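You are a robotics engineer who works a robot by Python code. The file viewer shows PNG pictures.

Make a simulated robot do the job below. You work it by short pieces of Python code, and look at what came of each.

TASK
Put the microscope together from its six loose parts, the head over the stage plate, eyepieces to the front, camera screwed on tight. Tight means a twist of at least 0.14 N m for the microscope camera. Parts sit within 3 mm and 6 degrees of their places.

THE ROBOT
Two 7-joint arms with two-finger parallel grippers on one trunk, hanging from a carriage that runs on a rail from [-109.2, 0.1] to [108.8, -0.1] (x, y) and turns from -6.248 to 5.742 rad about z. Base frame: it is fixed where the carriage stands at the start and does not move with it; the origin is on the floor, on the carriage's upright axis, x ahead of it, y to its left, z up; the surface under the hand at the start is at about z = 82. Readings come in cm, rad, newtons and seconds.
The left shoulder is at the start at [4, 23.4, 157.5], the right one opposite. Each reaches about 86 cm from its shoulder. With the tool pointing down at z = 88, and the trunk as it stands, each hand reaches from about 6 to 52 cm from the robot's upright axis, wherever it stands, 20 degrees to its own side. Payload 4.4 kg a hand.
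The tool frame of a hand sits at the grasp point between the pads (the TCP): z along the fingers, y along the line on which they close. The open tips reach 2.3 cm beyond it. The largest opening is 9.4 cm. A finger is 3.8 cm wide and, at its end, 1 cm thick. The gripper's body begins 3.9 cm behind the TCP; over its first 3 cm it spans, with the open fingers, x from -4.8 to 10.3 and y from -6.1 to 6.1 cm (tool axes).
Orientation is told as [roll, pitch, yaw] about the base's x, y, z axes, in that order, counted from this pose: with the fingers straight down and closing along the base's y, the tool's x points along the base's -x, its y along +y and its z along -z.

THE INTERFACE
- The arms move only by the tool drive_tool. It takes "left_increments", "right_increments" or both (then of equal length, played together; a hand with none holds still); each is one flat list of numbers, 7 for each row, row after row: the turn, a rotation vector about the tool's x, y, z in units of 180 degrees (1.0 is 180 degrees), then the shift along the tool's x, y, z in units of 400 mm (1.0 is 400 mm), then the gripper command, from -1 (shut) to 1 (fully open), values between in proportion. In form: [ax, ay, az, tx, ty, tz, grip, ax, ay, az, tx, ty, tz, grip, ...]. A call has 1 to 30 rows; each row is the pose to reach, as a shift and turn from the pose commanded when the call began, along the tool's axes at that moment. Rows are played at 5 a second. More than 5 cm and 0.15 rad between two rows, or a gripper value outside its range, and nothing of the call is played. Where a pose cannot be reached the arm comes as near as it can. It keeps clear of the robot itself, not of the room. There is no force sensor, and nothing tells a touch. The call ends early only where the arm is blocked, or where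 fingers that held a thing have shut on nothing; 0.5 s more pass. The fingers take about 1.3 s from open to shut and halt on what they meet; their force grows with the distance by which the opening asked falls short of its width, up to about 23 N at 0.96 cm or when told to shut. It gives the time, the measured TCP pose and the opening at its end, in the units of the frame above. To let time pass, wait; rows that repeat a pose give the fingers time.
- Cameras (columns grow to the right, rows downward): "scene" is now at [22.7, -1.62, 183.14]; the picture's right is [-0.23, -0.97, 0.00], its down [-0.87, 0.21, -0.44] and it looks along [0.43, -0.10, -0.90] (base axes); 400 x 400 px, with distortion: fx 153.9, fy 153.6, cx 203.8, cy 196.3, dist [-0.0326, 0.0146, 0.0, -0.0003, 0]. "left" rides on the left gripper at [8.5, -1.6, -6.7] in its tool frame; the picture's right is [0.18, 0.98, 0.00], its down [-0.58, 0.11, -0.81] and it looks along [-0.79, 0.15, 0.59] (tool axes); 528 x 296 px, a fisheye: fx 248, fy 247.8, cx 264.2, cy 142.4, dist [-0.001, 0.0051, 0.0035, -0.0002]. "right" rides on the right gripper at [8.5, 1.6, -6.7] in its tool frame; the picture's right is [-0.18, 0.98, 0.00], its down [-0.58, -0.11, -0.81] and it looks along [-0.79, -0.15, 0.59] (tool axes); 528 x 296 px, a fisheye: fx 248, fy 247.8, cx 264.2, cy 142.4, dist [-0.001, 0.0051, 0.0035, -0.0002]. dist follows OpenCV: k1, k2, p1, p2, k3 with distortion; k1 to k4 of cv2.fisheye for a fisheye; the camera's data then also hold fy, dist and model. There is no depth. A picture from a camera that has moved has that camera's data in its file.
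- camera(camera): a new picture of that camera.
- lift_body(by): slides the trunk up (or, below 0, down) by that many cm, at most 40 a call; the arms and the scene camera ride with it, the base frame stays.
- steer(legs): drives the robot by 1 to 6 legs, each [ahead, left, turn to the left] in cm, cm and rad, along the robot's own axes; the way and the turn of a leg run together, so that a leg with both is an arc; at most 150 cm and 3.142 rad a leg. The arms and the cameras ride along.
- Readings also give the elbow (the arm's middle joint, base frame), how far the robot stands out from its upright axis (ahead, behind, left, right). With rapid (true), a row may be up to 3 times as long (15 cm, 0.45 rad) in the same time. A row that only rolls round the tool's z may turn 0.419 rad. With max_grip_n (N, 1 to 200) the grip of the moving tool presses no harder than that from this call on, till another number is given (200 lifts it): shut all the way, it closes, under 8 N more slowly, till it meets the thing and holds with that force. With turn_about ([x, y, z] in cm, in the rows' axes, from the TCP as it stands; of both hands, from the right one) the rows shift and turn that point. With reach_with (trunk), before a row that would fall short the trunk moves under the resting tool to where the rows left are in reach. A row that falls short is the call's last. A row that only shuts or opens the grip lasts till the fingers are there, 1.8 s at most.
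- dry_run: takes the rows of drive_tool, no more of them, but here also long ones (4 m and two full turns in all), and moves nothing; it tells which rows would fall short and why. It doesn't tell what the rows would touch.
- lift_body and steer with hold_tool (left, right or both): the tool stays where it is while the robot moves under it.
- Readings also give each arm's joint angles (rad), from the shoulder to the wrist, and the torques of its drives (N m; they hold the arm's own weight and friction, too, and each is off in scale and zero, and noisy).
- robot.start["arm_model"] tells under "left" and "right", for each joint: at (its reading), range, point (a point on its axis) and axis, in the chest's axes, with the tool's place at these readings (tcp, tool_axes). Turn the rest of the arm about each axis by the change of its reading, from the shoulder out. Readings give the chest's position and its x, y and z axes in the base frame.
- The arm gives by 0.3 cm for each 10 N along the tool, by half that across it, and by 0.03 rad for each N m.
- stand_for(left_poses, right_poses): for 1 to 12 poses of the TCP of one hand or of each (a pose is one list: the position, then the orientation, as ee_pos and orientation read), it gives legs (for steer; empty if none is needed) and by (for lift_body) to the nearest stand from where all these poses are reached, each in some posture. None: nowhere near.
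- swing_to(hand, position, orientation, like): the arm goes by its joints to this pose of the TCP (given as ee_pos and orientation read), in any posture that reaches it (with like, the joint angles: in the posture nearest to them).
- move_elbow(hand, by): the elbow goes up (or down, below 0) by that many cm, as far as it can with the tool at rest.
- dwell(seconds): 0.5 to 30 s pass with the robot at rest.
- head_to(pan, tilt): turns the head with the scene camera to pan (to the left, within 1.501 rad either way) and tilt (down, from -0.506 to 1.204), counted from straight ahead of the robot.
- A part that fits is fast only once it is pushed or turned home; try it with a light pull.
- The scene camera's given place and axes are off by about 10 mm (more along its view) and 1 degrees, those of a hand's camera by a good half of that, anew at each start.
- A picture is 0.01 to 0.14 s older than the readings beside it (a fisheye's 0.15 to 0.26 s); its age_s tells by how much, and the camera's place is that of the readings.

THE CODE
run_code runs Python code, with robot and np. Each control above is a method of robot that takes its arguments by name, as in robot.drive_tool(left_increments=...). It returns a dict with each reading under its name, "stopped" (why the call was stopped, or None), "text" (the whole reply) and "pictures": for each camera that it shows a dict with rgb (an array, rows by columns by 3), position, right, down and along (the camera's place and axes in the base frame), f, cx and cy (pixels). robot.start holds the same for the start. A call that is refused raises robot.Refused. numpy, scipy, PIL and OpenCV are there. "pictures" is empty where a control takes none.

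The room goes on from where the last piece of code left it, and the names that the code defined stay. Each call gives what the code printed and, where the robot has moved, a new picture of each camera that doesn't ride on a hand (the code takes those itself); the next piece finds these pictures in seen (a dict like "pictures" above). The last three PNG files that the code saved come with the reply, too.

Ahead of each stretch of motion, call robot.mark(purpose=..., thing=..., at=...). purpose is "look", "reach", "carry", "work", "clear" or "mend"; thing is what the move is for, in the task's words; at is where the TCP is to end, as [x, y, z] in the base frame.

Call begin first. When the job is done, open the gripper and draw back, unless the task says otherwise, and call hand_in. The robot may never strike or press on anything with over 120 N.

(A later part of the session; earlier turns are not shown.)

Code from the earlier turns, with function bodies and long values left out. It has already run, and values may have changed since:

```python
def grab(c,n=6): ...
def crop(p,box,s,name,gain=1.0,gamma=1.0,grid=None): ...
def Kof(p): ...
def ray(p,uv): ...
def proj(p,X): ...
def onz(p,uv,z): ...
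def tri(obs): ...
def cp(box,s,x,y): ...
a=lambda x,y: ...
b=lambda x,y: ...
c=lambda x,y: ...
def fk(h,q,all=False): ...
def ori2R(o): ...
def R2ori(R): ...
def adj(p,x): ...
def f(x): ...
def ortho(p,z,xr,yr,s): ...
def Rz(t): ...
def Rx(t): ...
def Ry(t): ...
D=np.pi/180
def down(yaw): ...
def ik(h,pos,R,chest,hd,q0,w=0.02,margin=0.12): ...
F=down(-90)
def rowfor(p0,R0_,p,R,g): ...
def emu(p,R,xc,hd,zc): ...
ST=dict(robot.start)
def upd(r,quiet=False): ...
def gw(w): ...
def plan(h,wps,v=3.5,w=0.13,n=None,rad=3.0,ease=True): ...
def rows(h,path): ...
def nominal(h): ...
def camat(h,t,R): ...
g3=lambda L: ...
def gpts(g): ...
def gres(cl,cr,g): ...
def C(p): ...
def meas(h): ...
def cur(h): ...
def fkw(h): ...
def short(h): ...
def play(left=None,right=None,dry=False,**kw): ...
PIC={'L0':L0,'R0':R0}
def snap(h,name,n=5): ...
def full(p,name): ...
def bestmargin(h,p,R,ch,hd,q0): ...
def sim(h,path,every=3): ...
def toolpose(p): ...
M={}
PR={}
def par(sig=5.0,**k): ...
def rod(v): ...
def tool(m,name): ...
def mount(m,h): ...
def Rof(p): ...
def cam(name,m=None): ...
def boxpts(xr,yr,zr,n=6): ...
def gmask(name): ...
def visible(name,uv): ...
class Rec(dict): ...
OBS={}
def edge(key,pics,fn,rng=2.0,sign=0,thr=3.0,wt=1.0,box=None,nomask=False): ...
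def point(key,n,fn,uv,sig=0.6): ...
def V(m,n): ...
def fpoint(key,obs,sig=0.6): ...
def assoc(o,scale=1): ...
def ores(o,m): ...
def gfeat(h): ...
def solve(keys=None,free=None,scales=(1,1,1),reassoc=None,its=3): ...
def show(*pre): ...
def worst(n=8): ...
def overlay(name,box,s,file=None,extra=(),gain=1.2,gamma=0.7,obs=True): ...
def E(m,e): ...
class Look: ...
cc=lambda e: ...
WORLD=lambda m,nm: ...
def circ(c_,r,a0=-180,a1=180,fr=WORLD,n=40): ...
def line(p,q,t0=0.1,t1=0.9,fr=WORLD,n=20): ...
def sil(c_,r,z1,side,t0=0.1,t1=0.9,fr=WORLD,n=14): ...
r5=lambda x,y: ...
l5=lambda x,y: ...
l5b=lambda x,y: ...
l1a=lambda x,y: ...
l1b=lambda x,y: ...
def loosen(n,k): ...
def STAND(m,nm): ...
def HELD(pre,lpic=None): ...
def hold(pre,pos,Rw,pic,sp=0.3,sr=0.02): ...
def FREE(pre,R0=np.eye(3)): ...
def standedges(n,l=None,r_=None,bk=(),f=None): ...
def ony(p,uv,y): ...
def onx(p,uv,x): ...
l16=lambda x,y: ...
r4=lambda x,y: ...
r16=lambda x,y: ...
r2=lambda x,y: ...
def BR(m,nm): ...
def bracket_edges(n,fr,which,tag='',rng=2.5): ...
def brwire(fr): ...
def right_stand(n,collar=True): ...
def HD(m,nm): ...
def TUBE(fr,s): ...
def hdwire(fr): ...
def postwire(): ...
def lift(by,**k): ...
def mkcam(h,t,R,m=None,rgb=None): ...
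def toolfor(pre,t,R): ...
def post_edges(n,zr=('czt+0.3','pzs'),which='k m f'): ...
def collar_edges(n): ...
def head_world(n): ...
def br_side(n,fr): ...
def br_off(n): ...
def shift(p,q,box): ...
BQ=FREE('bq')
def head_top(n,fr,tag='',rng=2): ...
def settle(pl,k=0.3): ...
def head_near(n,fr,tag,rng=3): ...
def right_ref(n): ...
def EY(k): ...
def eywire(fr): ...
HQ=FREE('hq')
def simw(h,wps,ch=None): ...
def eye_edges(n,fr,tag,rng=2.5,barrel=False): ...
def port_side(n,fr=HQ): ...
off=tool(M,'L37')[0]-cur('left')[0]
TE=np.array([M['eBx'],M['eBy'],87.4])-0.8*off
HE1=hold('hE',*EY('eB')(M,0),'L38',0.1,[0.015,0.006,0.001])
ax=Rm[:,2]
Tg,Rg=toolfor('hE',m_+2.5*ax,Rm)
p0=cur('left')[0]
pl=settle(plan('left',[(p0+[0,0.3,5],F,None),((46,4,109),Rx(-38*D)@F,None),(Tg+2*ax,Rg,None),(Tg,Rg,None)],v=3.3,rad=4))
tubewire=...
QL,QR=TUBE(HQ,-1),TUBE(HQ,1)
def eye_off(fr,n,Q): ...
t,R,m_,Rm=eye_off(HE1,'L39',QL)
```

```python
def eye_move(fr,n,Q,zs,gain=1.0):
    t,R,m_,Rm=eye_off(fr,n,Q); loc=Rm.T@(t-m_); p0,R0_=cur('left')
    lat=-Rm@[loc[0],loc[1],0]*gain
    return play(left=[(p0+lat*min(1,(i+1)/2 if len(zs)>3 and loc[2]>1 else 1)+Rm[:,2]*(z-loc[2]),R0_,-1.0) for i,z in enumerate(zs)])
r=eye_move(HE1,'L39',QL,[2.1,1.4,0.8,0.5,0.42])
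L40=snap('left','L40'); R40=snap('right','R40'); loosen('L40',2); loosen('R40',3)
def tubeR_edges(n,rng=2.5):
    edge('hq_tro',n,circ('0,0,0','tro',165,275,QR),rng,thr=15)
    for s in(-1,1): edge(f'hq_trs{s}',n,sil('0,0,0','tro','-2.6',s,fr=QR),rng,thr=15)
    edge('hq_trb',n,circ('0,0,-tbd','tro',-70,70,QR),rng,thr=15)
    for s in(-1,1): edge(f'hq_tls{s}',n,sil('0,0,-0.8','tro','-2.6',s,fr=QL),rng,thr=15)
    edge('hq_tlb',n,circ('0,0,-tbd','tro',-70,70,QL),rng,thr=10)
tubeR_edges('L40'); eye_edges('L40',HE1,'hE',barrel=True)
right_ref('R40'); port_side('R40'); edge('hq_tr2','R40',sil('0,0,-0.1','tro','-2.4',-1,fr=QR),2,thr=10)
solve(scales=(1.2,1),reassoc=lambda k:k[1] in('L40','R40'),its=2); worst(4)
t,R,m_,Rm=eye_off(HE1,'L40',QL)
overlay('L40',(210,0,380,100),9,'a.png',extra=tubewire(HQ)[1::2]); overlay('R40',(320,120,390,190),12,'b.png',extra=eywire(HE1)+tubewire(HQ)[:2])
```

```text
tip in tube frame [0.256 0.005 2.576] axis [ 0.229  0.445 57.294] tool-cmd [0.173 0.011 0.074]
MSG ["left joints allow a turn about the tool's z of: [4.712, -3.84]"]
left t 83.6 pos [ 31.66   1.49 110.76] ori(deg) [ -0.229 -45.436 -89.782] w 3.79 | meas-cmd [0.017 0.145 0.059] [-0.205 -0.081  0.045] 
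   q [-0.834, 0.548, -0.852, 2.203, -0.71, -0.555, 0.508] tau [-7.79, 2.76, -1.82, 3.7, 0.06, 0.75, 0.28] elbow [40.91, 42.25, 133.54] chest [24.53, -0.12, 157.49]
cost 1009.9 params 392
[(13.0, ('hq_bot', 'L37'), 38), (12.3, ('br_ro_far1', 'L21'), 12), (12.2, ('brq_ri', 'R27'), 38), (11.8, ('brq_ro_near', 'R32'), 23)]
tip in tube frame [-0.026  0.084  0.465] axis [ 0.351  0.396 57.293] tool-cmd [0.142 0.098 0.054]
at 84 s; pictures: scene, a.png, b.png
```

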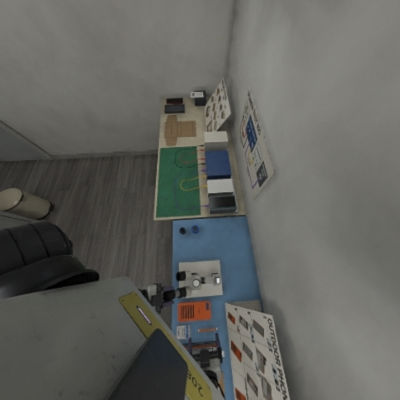

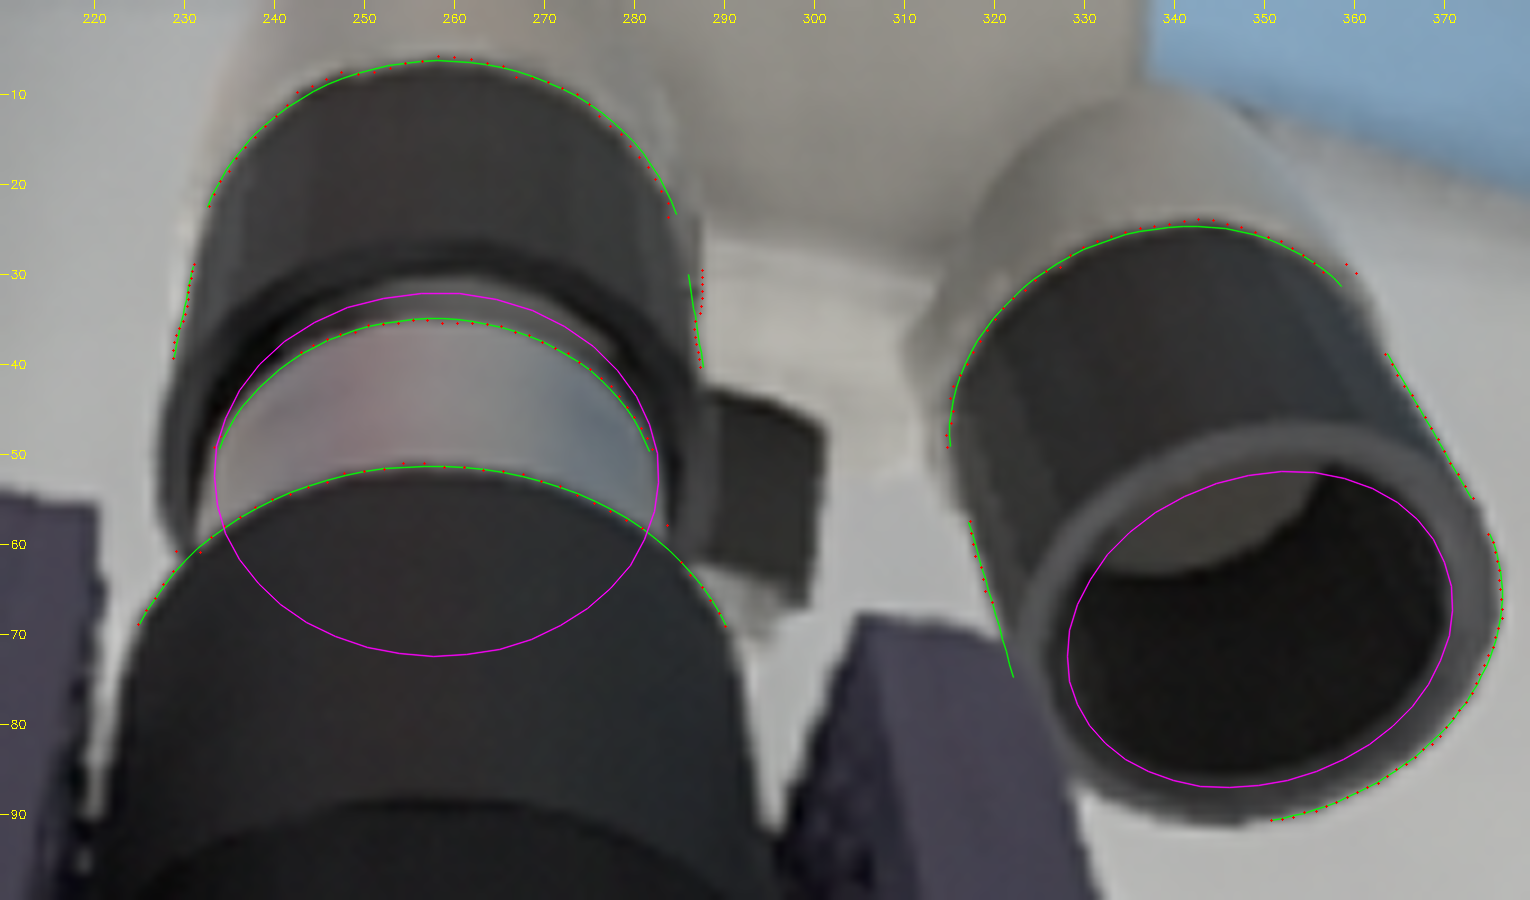

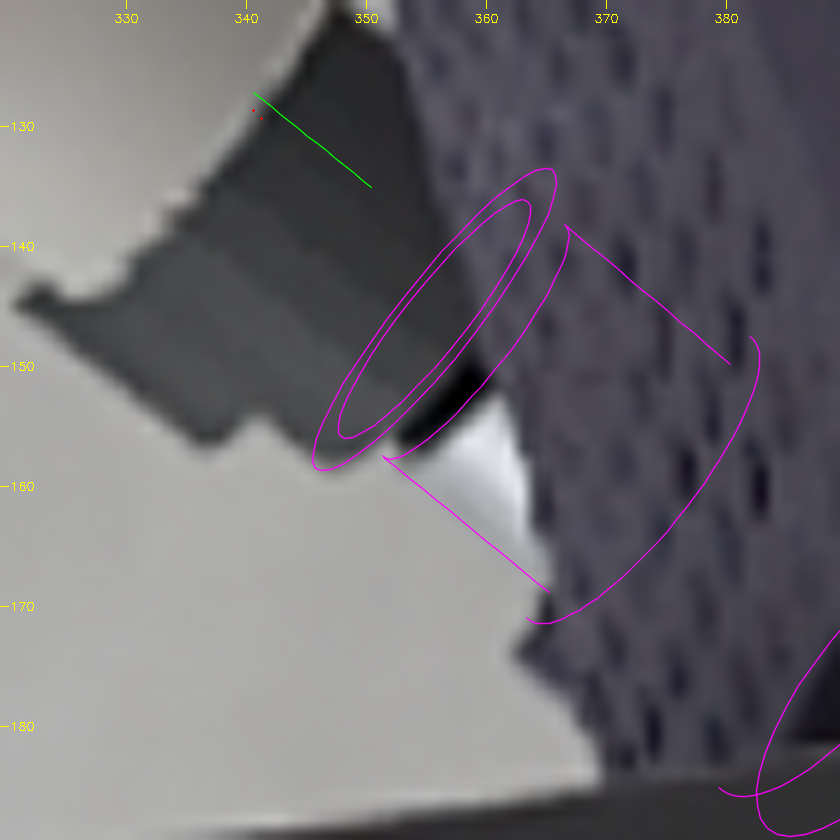

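```python
edge('hq_tr2','R36 R39 R40',sil('0,0,-0.1','tro','-2.4',1,fr=QR),2,thr=10); del OBS[('hq_tl2','R36')]
solve(scales=(1,1),reassoc=lambda k:k[0]=='hq_tr2',its=2)
t,R,m_,Rm=eye_off(HE1,'L40',QL); ax=Rm[:,2]
robot.mark(purpose='work',thing='first eyepiece',at=(cur('left')[0]-2.75*ax).round(1).tolist())
o0=(meas('left')[0]-cur('left')[0])@ax
r=eye_move(HE1,'L40',QL,[0.25,-0.05,-0.4,-0.8],gain=0.8)
lag=(meas('left')[0]-cur('left')[0])@ax-o0; print('lag',lag)
L41=snap('left','L41'); print(shift(L40,L41,(215,135,290,165)))
if lag<0.2:
    p0,R0_=cur('left'); r=play(left=[(p0-ax*d,R0_,-1.0) for d in(0.4,0.9,1.3,1.55,1.62)])
    print('lag',(meas('left')[0]-cur('left')[0])@ax-o0)
L42=snap('left','L42'); R42=snap('right','R42'); loosen('L42',2); loosen('R42',3)
eye_off(HE1,'L42',QL)
print('head moved',shift(R40,R42,(275,110,345,155)),'ref',shift(R40,R42,(190,0,225,28)))
overlay('L42',(200,10,400,170),7,'a.png',extra=eywire(HE1)[1:4]); overlay('R42',(270,90,390,190),9,'b.png')
```

```text
cost 1007.3 params 392
tip in tube frame [-0.022  0.087  0.465] axis [ 0.393  0.335 57.293] tool-cmd [0.141 0.102 0.046]
tip in tube frame [-0.022  0.087  0.465] axis [ 0.393  0.335 57.293] tool-cmd [0.141 0.102 0.046]
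MSG ["left joints allow a turn about the tool's z of: [4.712, -4.014]"]
left t 84.8 pos [ 31.66   0.41 109.82] ori(deg) [ -0.229 -45.436 -89.782] w 3.79 | meas-cmd [-0.004  0.008 -0.035] [-0.205 -0.081  0.045] 
   q [-0.801, 0.527, -0.86, 2.176, -0.691, -0.56, 0.497] tau [-8.09, 2.13, -2.18, 4.72, 0.15, 0.64, 0.2] elbow [40.66, 41.28, 132.23] chest [24.53, -0.12, 157.49]
lag -0.1634060160661191
(array([-0.082, -0.036]), 0.991)
MSG ["left joints allow a turn about the tool's z of: [4.712, -4.363]"]
left t 86.0 pos [ 31.7   -0.66 108.93] ori(deg) [ -0.172 -45.493 -89.782] w 3.79 | meas-cmd [0.031 0.083 0.221] [-0.262 -0.121  0.086] 
   q [-0.771, 0.501, -0.866, 2.138, -0.679, -0.555, 0.492] tau [-7.06, 1.02, -1.41, 2.0, 0.13, 0.76, 0.37] elbow [40.42, 40.21, 131.66] chest [24.54, -0.08, 157.5]
lag 0.07059881675726762
tip in tube frame [-0.111 -0.086 -2.26 ] axis [ 0.253  0.487 57.293] tool-cmd [0.022 0.152 0.223]
head moved (array([-0.314, -0.075]), 0.991) ref (array([-0.295,  0.104]), 0.996)
at 86 s; pictures: scene, a.png, b.png
```

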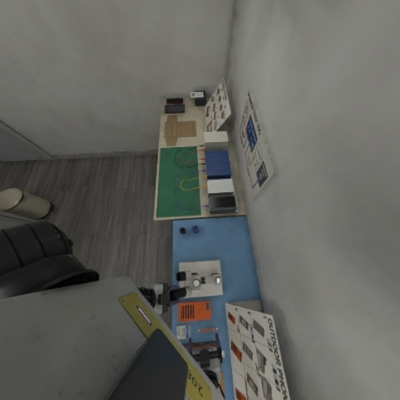

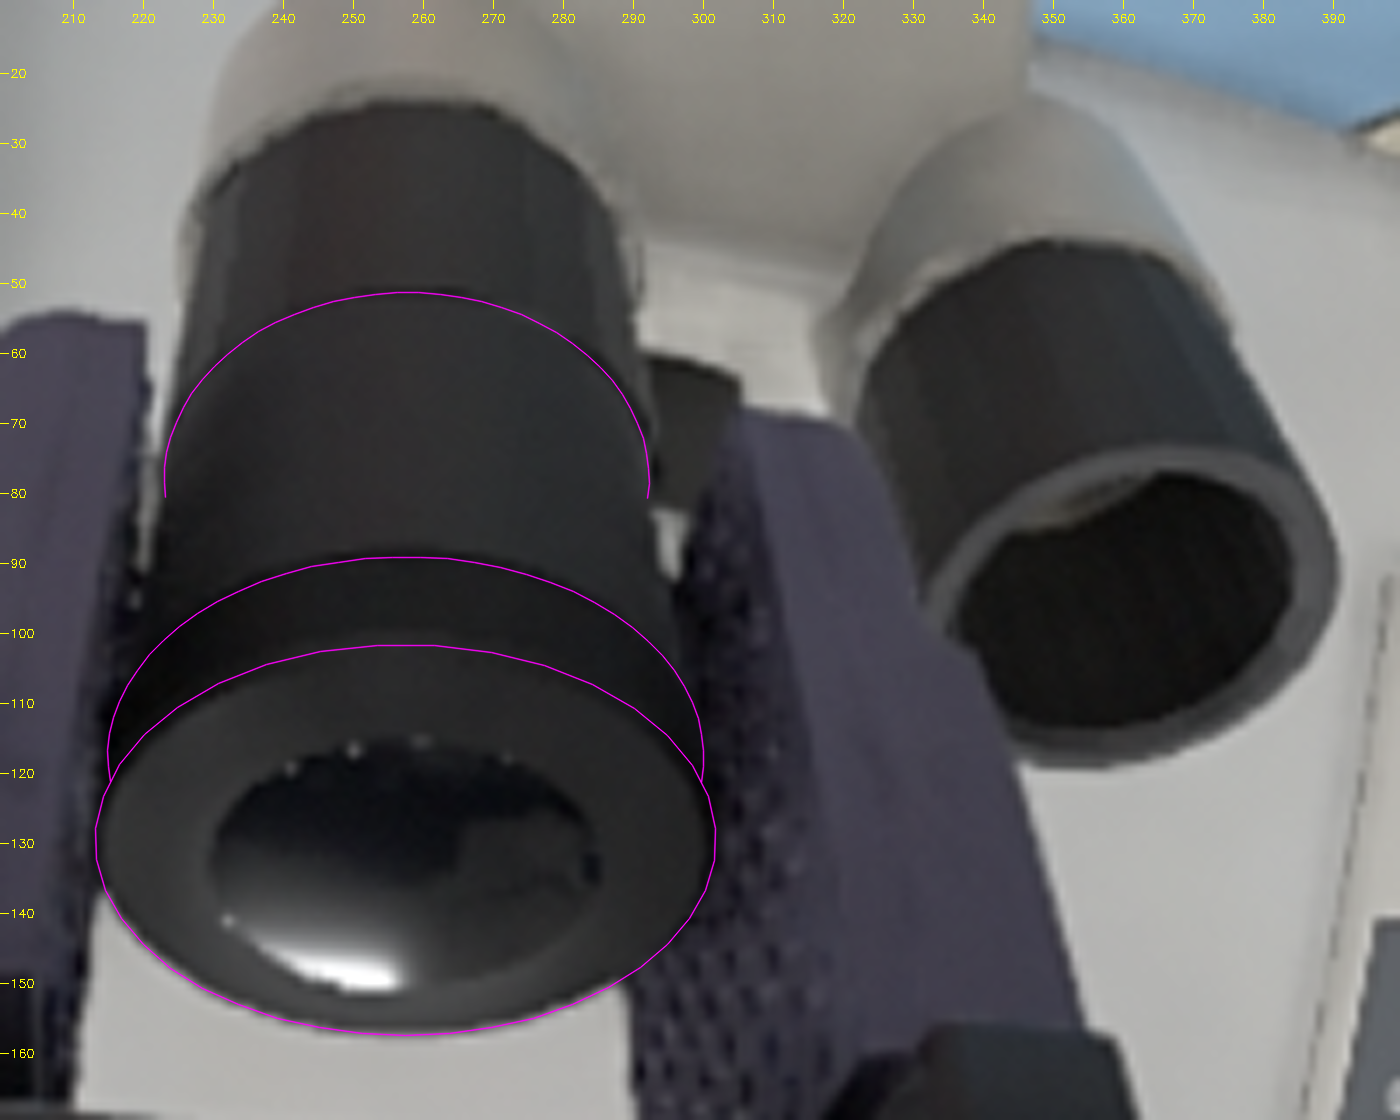

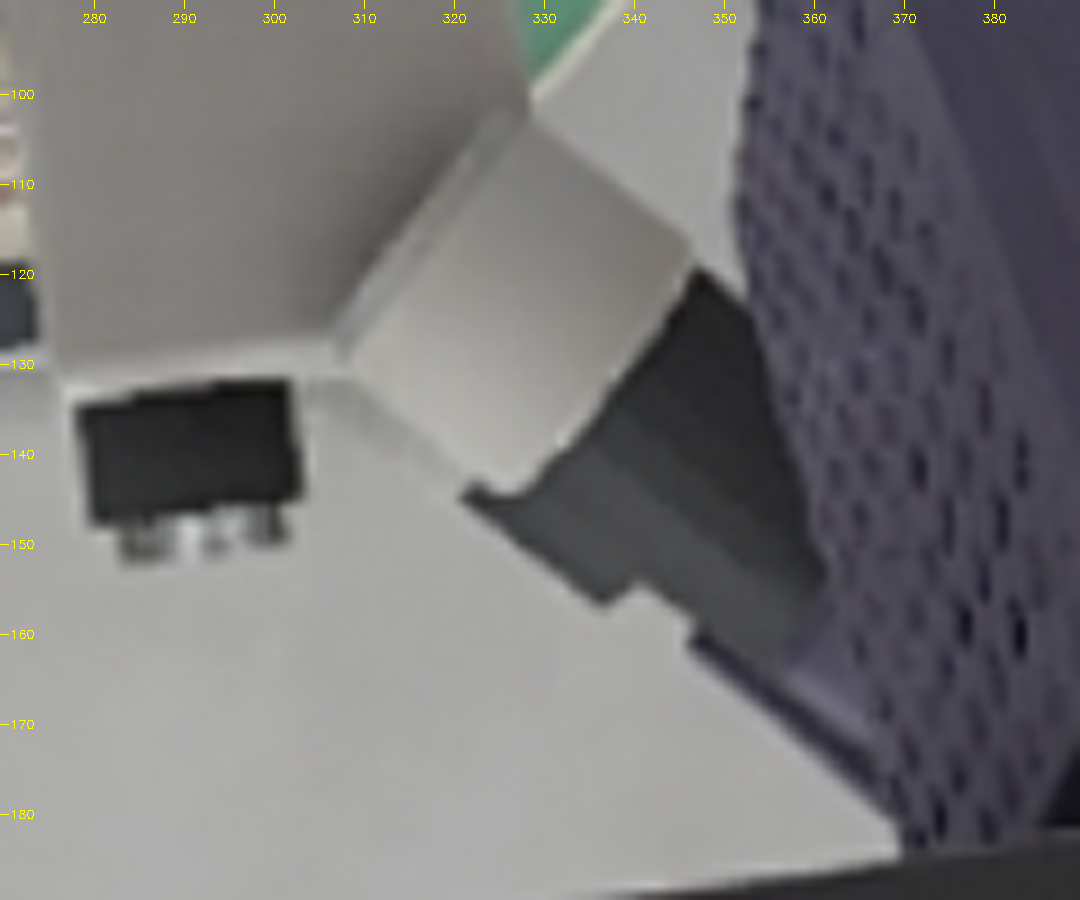

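```python
p0,R0_=cur('left'); s0=meas('left')[0]@ax
r=play(left=[(p0-ax*d,R0_,-1.0) for d in(0.15,0.3)]); print('moved',meas('left')[0]@ax-s0)
R43=snap('right','R43'); print('head moved',shift(R40,R43,(275,110,340,150)),'ref',shift(R40,R43,(190,0,225,28)))
r=play(left=[(p0+ax*d,R0_,-1.0) for d in(0.1,0.4,0.5)]); print('moved',meas('left')[0]@ax-s0)
L43=snap('left','L43'); overlay('L43',(200,10,400,170),6,'a.png')
```

```text
MSG ["left joints allow a turn about the tool's z of: [4.712, -3.665]"]
left t 86.8 pos [ 31.59  -0.78 108.83] ori(deg) [ -0.229 -45.321 -89.725] w 3.79 | meas-cmd [-0.079  0.175  0.333] [-0.09  -0.08   0.102] 
   q [-0.764, 0.499, -0.869, 2.138, -0.672, -0.56, 0.489] tau [-4.97, 1.4, -0.48, 1.35, 0.1, 0.23, 0.27] elbow [40.27, 39.87, 131.8] chest [24.53, -0.07, 157.5]
moved -0.1552591400965042
head moved (array([-0.855,  0.155]), 0.988) ref (array([-0.552,  0.312]), 0.994)
MSG ["left joints allow a turn about the tool's z of: [4.712, -4.189]"]
left t 87.6 pos [ 31.69  -0.56 108.98] ori(deg) [ -0.229 -45.321 -89.84 ] w 3.79 | meas-cmd [ 0.023 -0.17  -0.083] [-0.09  -0.08  -0.012] 
   q [-0.773, 0.504, -0.866, 2.145, -0.675, -0.559, 0.489] tau [-8.15, 2.47, -2.14, 4.17, -0.1, 0.75, 0.28] elbow [40.72, 40.03, 131.82] chest [24.53, -0.12, 157.48]
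moved 0.10608233679850798
at 88 s; pictures: scene, a.png
```

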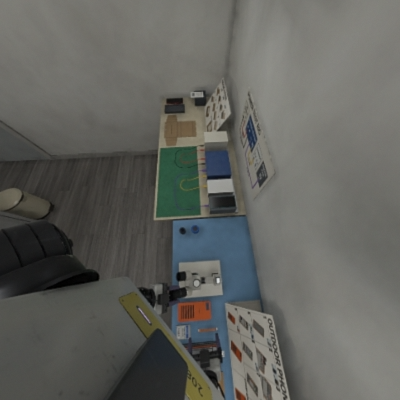

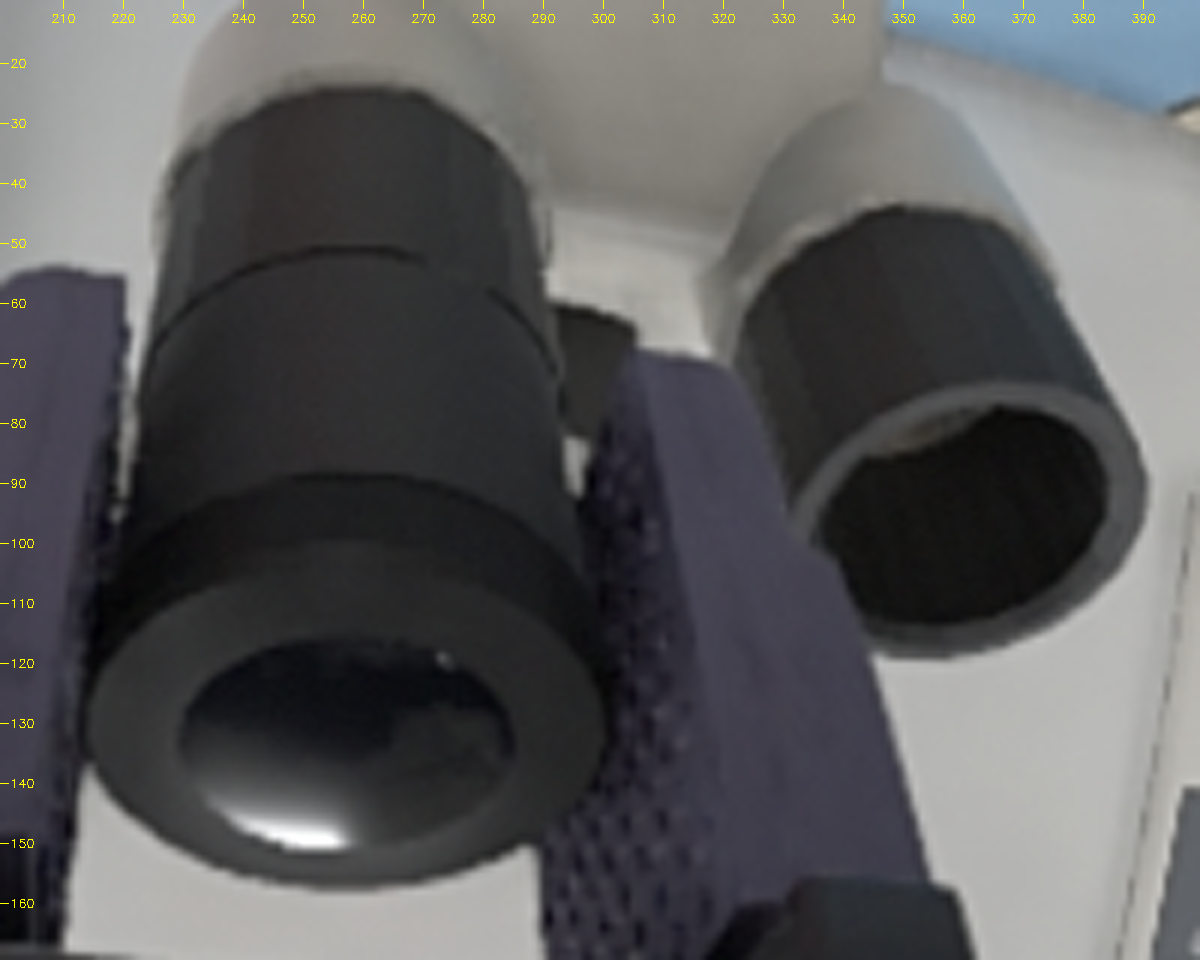

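```python
r=play(left=[(p0+ax*d,R0_,-1.0) for d in(0.15,-0.1)])
robot.mark(purpose='clear',thing='first eyepiece',at=(p0+5*ax).round(1).tolist())
r=play(left=[(p0,R0_,gw(5.4))])
L44=snap('left','L44')
TE=np.array([M['eAx'],M['eAy'],87.4])-[0.1,0.05,0.1]
robot.mark(purpose='reach',thing='second eyepiece',at=TE.round(1).tolist())
pl=settle(plan('left',[(p0+6*ax,R0_,None),((46,4.5,111),Rx(-30*D)@F,gw(6.0)),(TE+[0,0,10],F,None),(TE+[0,0,4],F,None)],v=3.4,rad=2.0))
print(np.array([p for p,_,_ in pl])[:8])
if play(left=pl,dry=True):
    r=play(left=pl); L45=snap('left','L45'); R45=snap('right','R45'); loosen('L45',2); loosen('R45',3)
    overlay('L45',(0,0,528,230),3,'a.png',extra=eywire(EY('eA'))); overlay('R45',(270,90,390,190),9,'b.png'); overlay('L44',(200,10,400,170),5,'c.png')
```

```text
MSG ["left joints allow a turn about the tool's z of: [4.712, -4.363]"]
left t 88.3 pos [ 31.64  -0.62 108.85] ori(deg) [ -0.172 -45.321 -89.725] w 3.79 | meas-cmd [-0.029  0.194  0.212] [-0.09  -0.121  0.143] 
   q [-0.757, 0.506, -0.88, 2.14, -0.682, -0.567, 0.506] tau [-7.67, 1.89, -0.62, 3.54, 0.08, 0.37, 0.21] elbow [40.93, 40.1, 131.39] chest [24.53, -0.1, 157.47]
MSG ["left joints allow a turn about the tool's z of: [4.712, -4.363]"]
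left t 88.9 pos [ 31.71  -0.72 108.69] ori(deg) [ -0.172 -45.321 -89.725] w 5.36 | meas-cmd [ 0.041  0.023 -0.019] [-0.09  -0.121  0.143] 
   q [-0.754, 0.506, -0.881, 2.136, -0.682, -0.569, 0.508] tau [-7.32, 2.37, -2.5, 4.19, 0.03, 0.82, 0.41] elbow [41.06, 40.23, 131.3] chest [24.53, -0.12, 157.46]
[[ 31.664   0.313 109.766]
 [ 31.669   2.3   111.752]
 [ 33.287   3.601 112.719]
 [ 36.553   3.84  112.286]
 [ 39.836   4.07  111.839]
 [ 43.118   4.299 111.392]
 [ 46.202   4.247 110.592]
 [ 48.658   3.31  108.676]]
dry 17 every row is in reach
MSG ["left joints allow a turn about the tool's z of: [4.189, -3.665]"]
left t 92.7 pos [61.83 -2.52 91.18] ori(deg) [  0.057   0.057 -90.012] w 5.99 | meas-cmd [ 0.157 -0.006 -0.12 ] [ 0.057 -0.057 -0.012] 
   q [0.03, 0.616, -0.901, 1.517, 0.447, -1.072, 0.003] tau [6.36, 7.35, 4.04, 2.3, 0.22, 0.18, 0.34] elbow [60.34, 24.57, 125.47] chest [24.53, -0.12, 157.46]
at 93 s; pictures: scene, a.png, b.png, c.png
```

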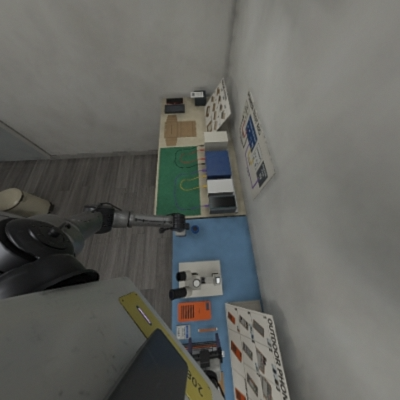

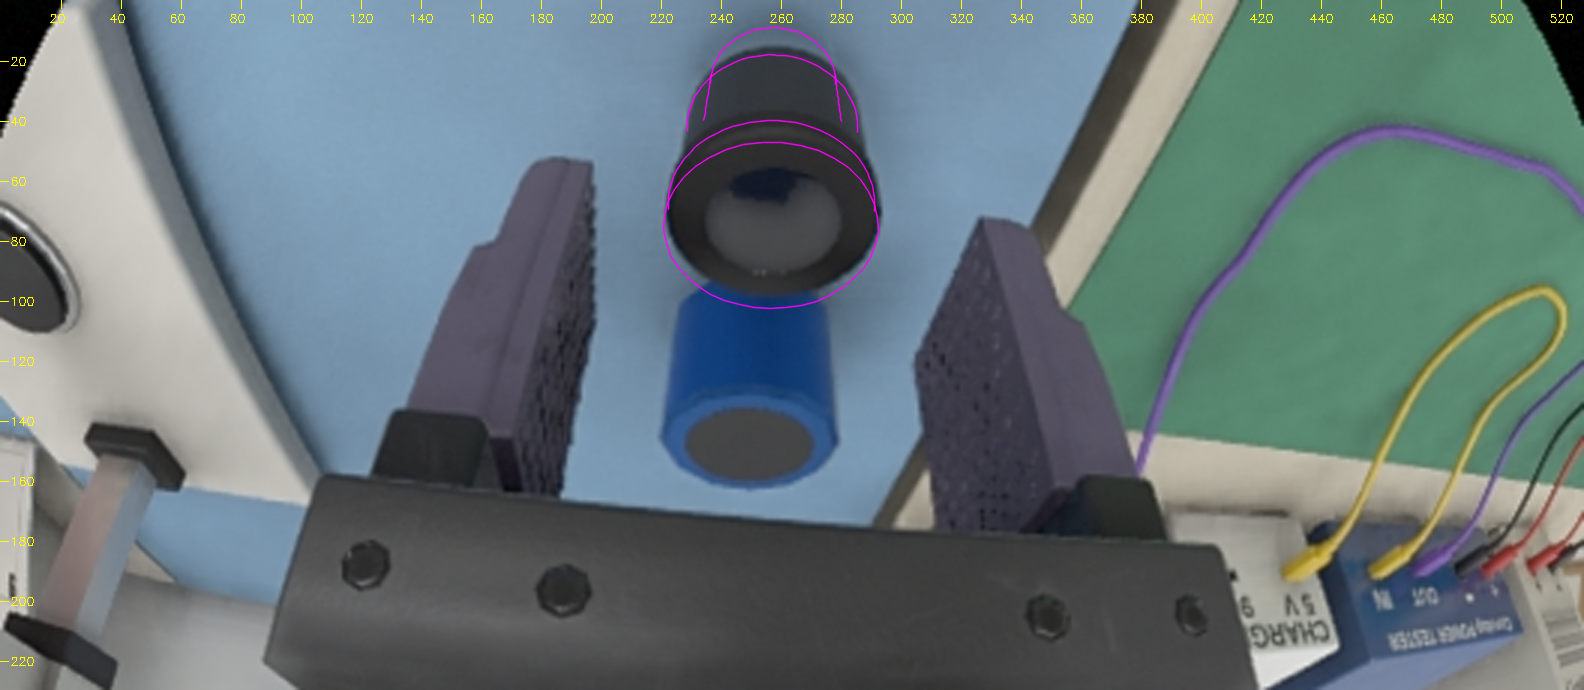

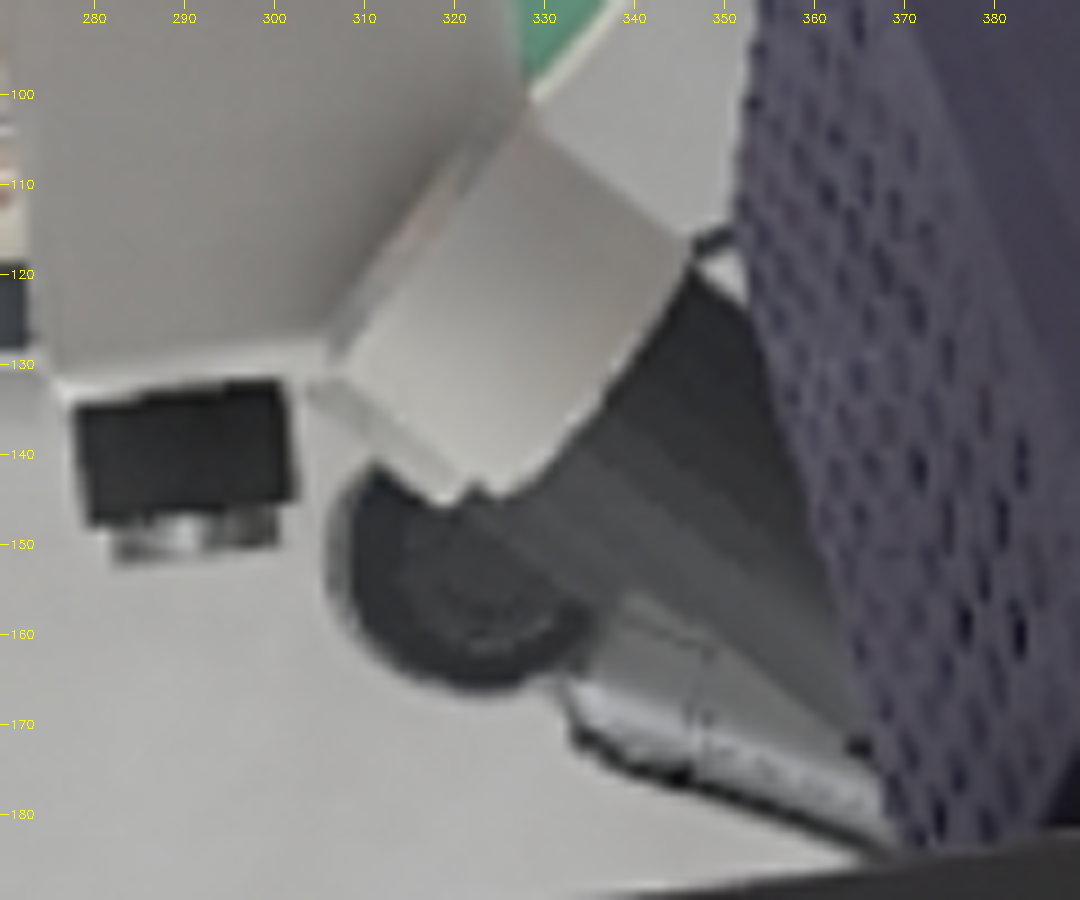

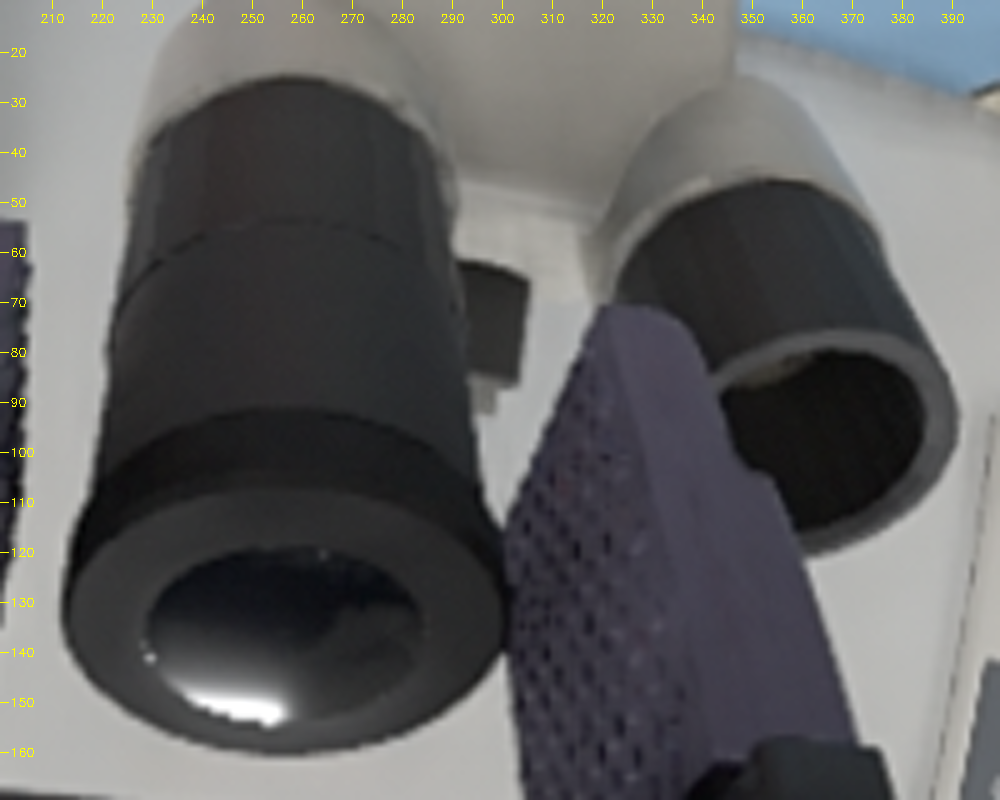

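```python
PR['L45_5']=(0.3,0.3); M['L45_5']=0.35
eye_edges('L45',EY('eA'),'eA'); edge('cm_top','L45',circ('cmx,cmy,cmz','cmr'),2); standedges('L45',(0.01,0.1),(0.05,0.95),[(0.6,0.95)])
edge('f_1','L45',line('-cw,cf,zf','cw,cf,zf',0.15,0.85,fr=STAND),2.5,thr=10)
solve(scales=(1.3,1),reassoc=lambda k:k[1] in('L45',),its=2); show('L45','eA','cm'); worst(4)
off=tool(M,'L45')[0]-cur('left')[0]; off[2]=-0.05; print(off)
TE=np.array([M['eAx'],M['eAy'],87.35])-0.8*off
r=play(left=plan('left',[(TE,F,None)],n=4)+[(TE,F,-1.0)])
L46=snap('left','L46'); loosen('L46',2)
eye_edges('L46',EY('eA'),'eA'); standedges('L46',None,(0.3,0.95))
solve(scales=(1.3,1),reassoc=lambda k:k[1] in('L46',),its=2); worst(4)
HE2=hold('hF',*EY('eA')(M,0),'L46',0.1,[0.015,0.006,0.001]); show('hF')
m_,Rm=QR(M,0); ax=Rm[:,2]
Tg,Rg=toolfor('hF',m_+1.5*ax,Rx(0.25*D)@Rm); Tg=Tg-[0.14,0.07,0.05]; print(Tg,R2ori(Rg)/D)
overlay('L46',(150,0,450,190),4,'c.png',extra=eywire(EY('eA')))
if 3.6<ST['left_width']<4.0 and abs(M['hFx'])<0.4:
    robot.mark(purpose='carry',thing='second eyepiece',at=(Tg-3.8*ax).round(1).tolist())
    p0=cur('left')[0]
    pl=settle(settle(plan('left',[(p0+[0,0.3,5],F,None),((46,4,110),Rx(-39*D)@F,None),(Tg+3*ax,Rg,None),(Tg,Rg,None)],v=3.3,rad=4)))
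    if play(left=pl,dry=True):
        r=play(left=pl); L47=snap('left','L47'); R47=snap('right','R47'); loosen('L47',2); loosen('R47',3)
        overlay('L47',(100,0,340,170),6,'a.png',extra=eywire(HE2)+tubewire(HQ)); overlay('R47',(270,90,390,190),9,'b.png',extra=eywire(HE2)+tubewire(HQ))
```

```text
cost 1026.8 params 398
cmx=62.376±0.034  cmy=-10.163±0.038  cmz=87.504±0.042  eAx=61.768±0.031  eAy=-2.456±0.033  eAz=87.934±0.039  cmr=1.690±0.008  eAr=1.914±0.011  L45_0=0.002±0.002  L45_1=0.001±0.001  L45_2=-0.004±0.002  L45_3=-0.045±0.031  L45_4=-0.064±0.032  L45_5=0.283±0.031
[(12.7, ('hq_bot', 'L37'), 38), (12.2, ('br_ro_far1', 'L21'), 12), (12.1, ('brq_ri', 'R27'), 38), (11.8, ('brq_ro_near', 'R32'), 23)]
[ 0.117 -0.094 -0.05 ]
MSG ["left joints allow a turn about the tool's z of: [4.189, -3.665]"]
left t 95.0 pos [61.75 -2.35 87.32] ori(deg) [  0.057  -0.057 -90.012] w 3.79 | meas-cmd [ 0.076  0.031 -0.07 ] [-0.057 -0.057 -0.012] 
   q [0.044, 0.553, -0.915, 1.351, 0.44, -0.969, -0.04] tau [5.99, 6.0, 3.79, 1.94, 0.26, 0.01, 0.31] elbow [59.36, 22.75, 124.26] chest [24.53, -0.12, 157.46]
cost 1038.5 params 404
[(12.8, ('hq_bot', 'L37'), 38), (12.2, ('br_ro_far1', 'L21'), 12), (12.1, ('brq_ri', 'R27'), 38), (11.8, ('brq_ro_near', 'R32'), 23)]
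hFx=-0.124±0.000  hFy=0.014±0.000  hFz=5.385±0.000  hFa=0.000±0.000  hFb=0.000±0.000  hFc=0.000±0.000
[ 37.834   2.25  111.466] [  0.078 -44.888 -90.034]
dry 17 every row is in reach
MSG ["left joints allow a turn about the tool's z of: [4.538, -4.363]"]
left t 98.7 pos [ 37.9    2.21 111.46] ori(deg) [ -0.115 -44.863 -89.897] w 3.79 | meas-cmd [ 0.066 -0.04  -0.006] [0.025 0.136 0.001] 
   q [-0.843, 0.649, -0.709, 2.285, -0.475, -0.532, 0.394] tau [-6.65, 4.02, -0.85, 3.99, 0.15, 0.68, 0.33] elbow [44.78, 43.33, 134.71] chest [24.53, -0.13, 157.52]
at 99 s; pictures: scene, c.png, a.png, b.png
```

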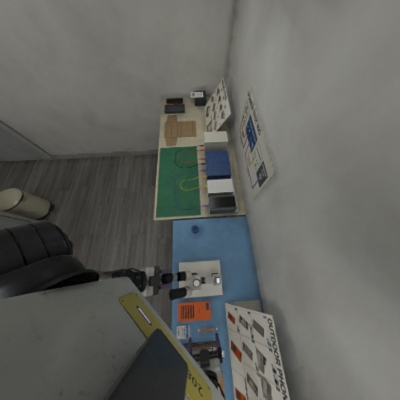

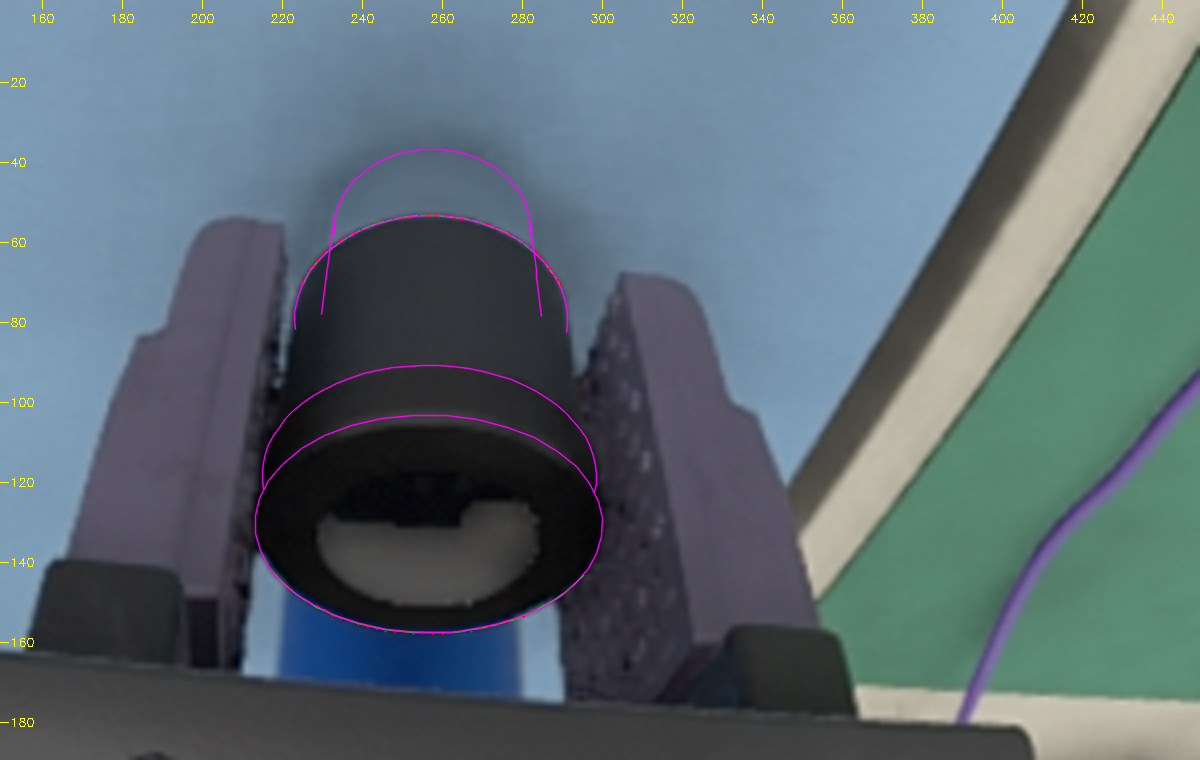

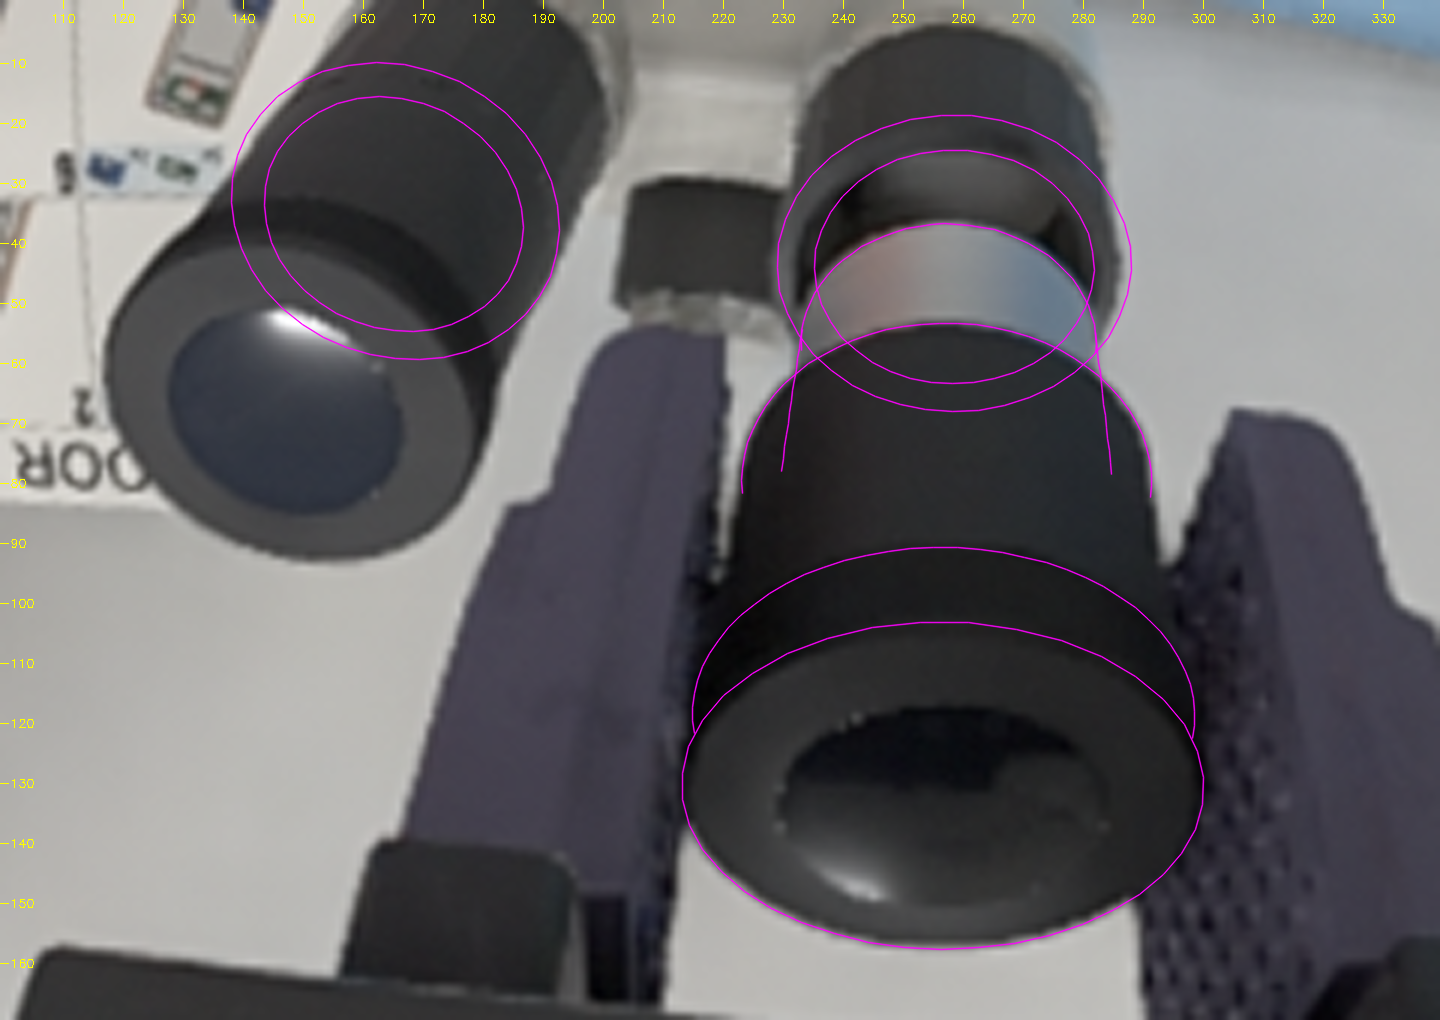

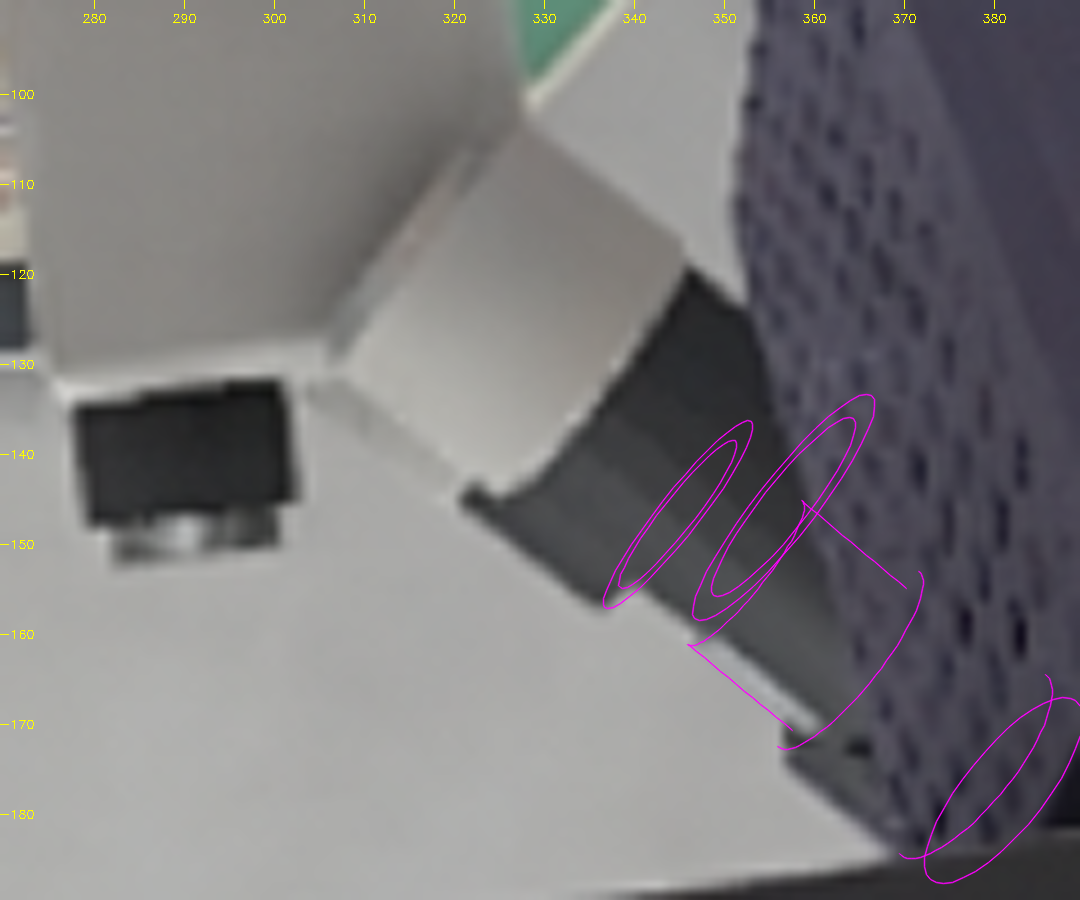

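```python
def newhead(pre,old):
    par(**{pre+k:(M[old+k],s) for k,s in zip('xyzabc',(0.05,0.05,0.02,0.004,0.004,0.02))}); return FREE(pre)
HQ2=newhead('hu','hq'); QL2,QR2=TUBE(HQ2,-1),TUBE(HQ2,1)
right_ref('R47'); port_side('R47',HQ2); edge('hq_bot','R47',circ('0,0,0','hr',-70,70,HQ2),2.5,thr=10); edge('hq_tr2','R47',sil('0,0,-0.3','tro','-2.4',1,fr=QR2),2,thr=10)
edge('hF_s','R47',sil('0,0,2.5','eor','4.2',1,fr=HE2),2,thr=10)
for s in(-1,1): edge(f'hq_trs{s}','L47',sil('0,0,-0.6','tro','-2.6',s,fr=QR2),2.5,thr=15); edge(f'hq_tls{s}','L47',sil('0,0,0','tro','-2.4',s,fr=QL2),2.5,thr=15)
edge('hq_trb','L47',circ('0,0,-tbd','tro',-70,70,QR2),2.5,thr=15); edge('hq_p','L47',sil('0,py,11.5','pr','13.0',1,fr=HQ2),3,thr=10); edge('hq_pb','L47',circ('0,py,bz1','pr',-20,60,fr=HQ2),2.5,sign=-1,thr=8)
par(e1z=(3.55,0.5)); edge('e1_top','L47',circ('0,0,e1z','eAr',100,260,QL2),3,thr=15)
eye_edges('L47',HE2,'hF',barrel=True)
solve(scales=(1.3,1,1),reassoc=lambda k:k[1] in('L47','R47'),its=2); show('hu','hF','e1z','eAz','zt','ebl'); worst(5)
t,R,m_,Rm=eye_off(HE2,'L47',QR2)
overlay('L47',(110,0,300,100),8,'a.png',extra=tubewire(HQ2)[3:])
```

```text
cost 1083.2 params 429
eAz=87.946±0.032  zt=82.085±0.031  ebl=2.288±0.018  hFx=-0.116±0.034  hFy=0.006±0.021  hFz=5.390±0.034  hFa=0.002±0.008  hFb=0.001±0.005  hFc=0.000±0.001  hux=34.905±0.042  huy=-8.638±0.037  huz=92.662±0.018  hua=-0.009±0.003  hub=-0.000±0.003  huc=0.010±0.005  e1z=3.420±0.067
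[(12.7, ('hq_bot', 'L37'), 38), (12.2, ('brq_ri', 'R27'), 38), (12.2, ('br_ro_far1', 'L21'), 12), (11.8, ('brq_ro_near', 'R32'), 23), (11.1, ('pq2', 'L10'), 40)]
tip in tube frame [0.019 0.113 1.495] axis [ 0.454 -0.568 57.291] tool-cmd [0.103 0.05  0.01 ]
at 99 s; pictures: a.png
```

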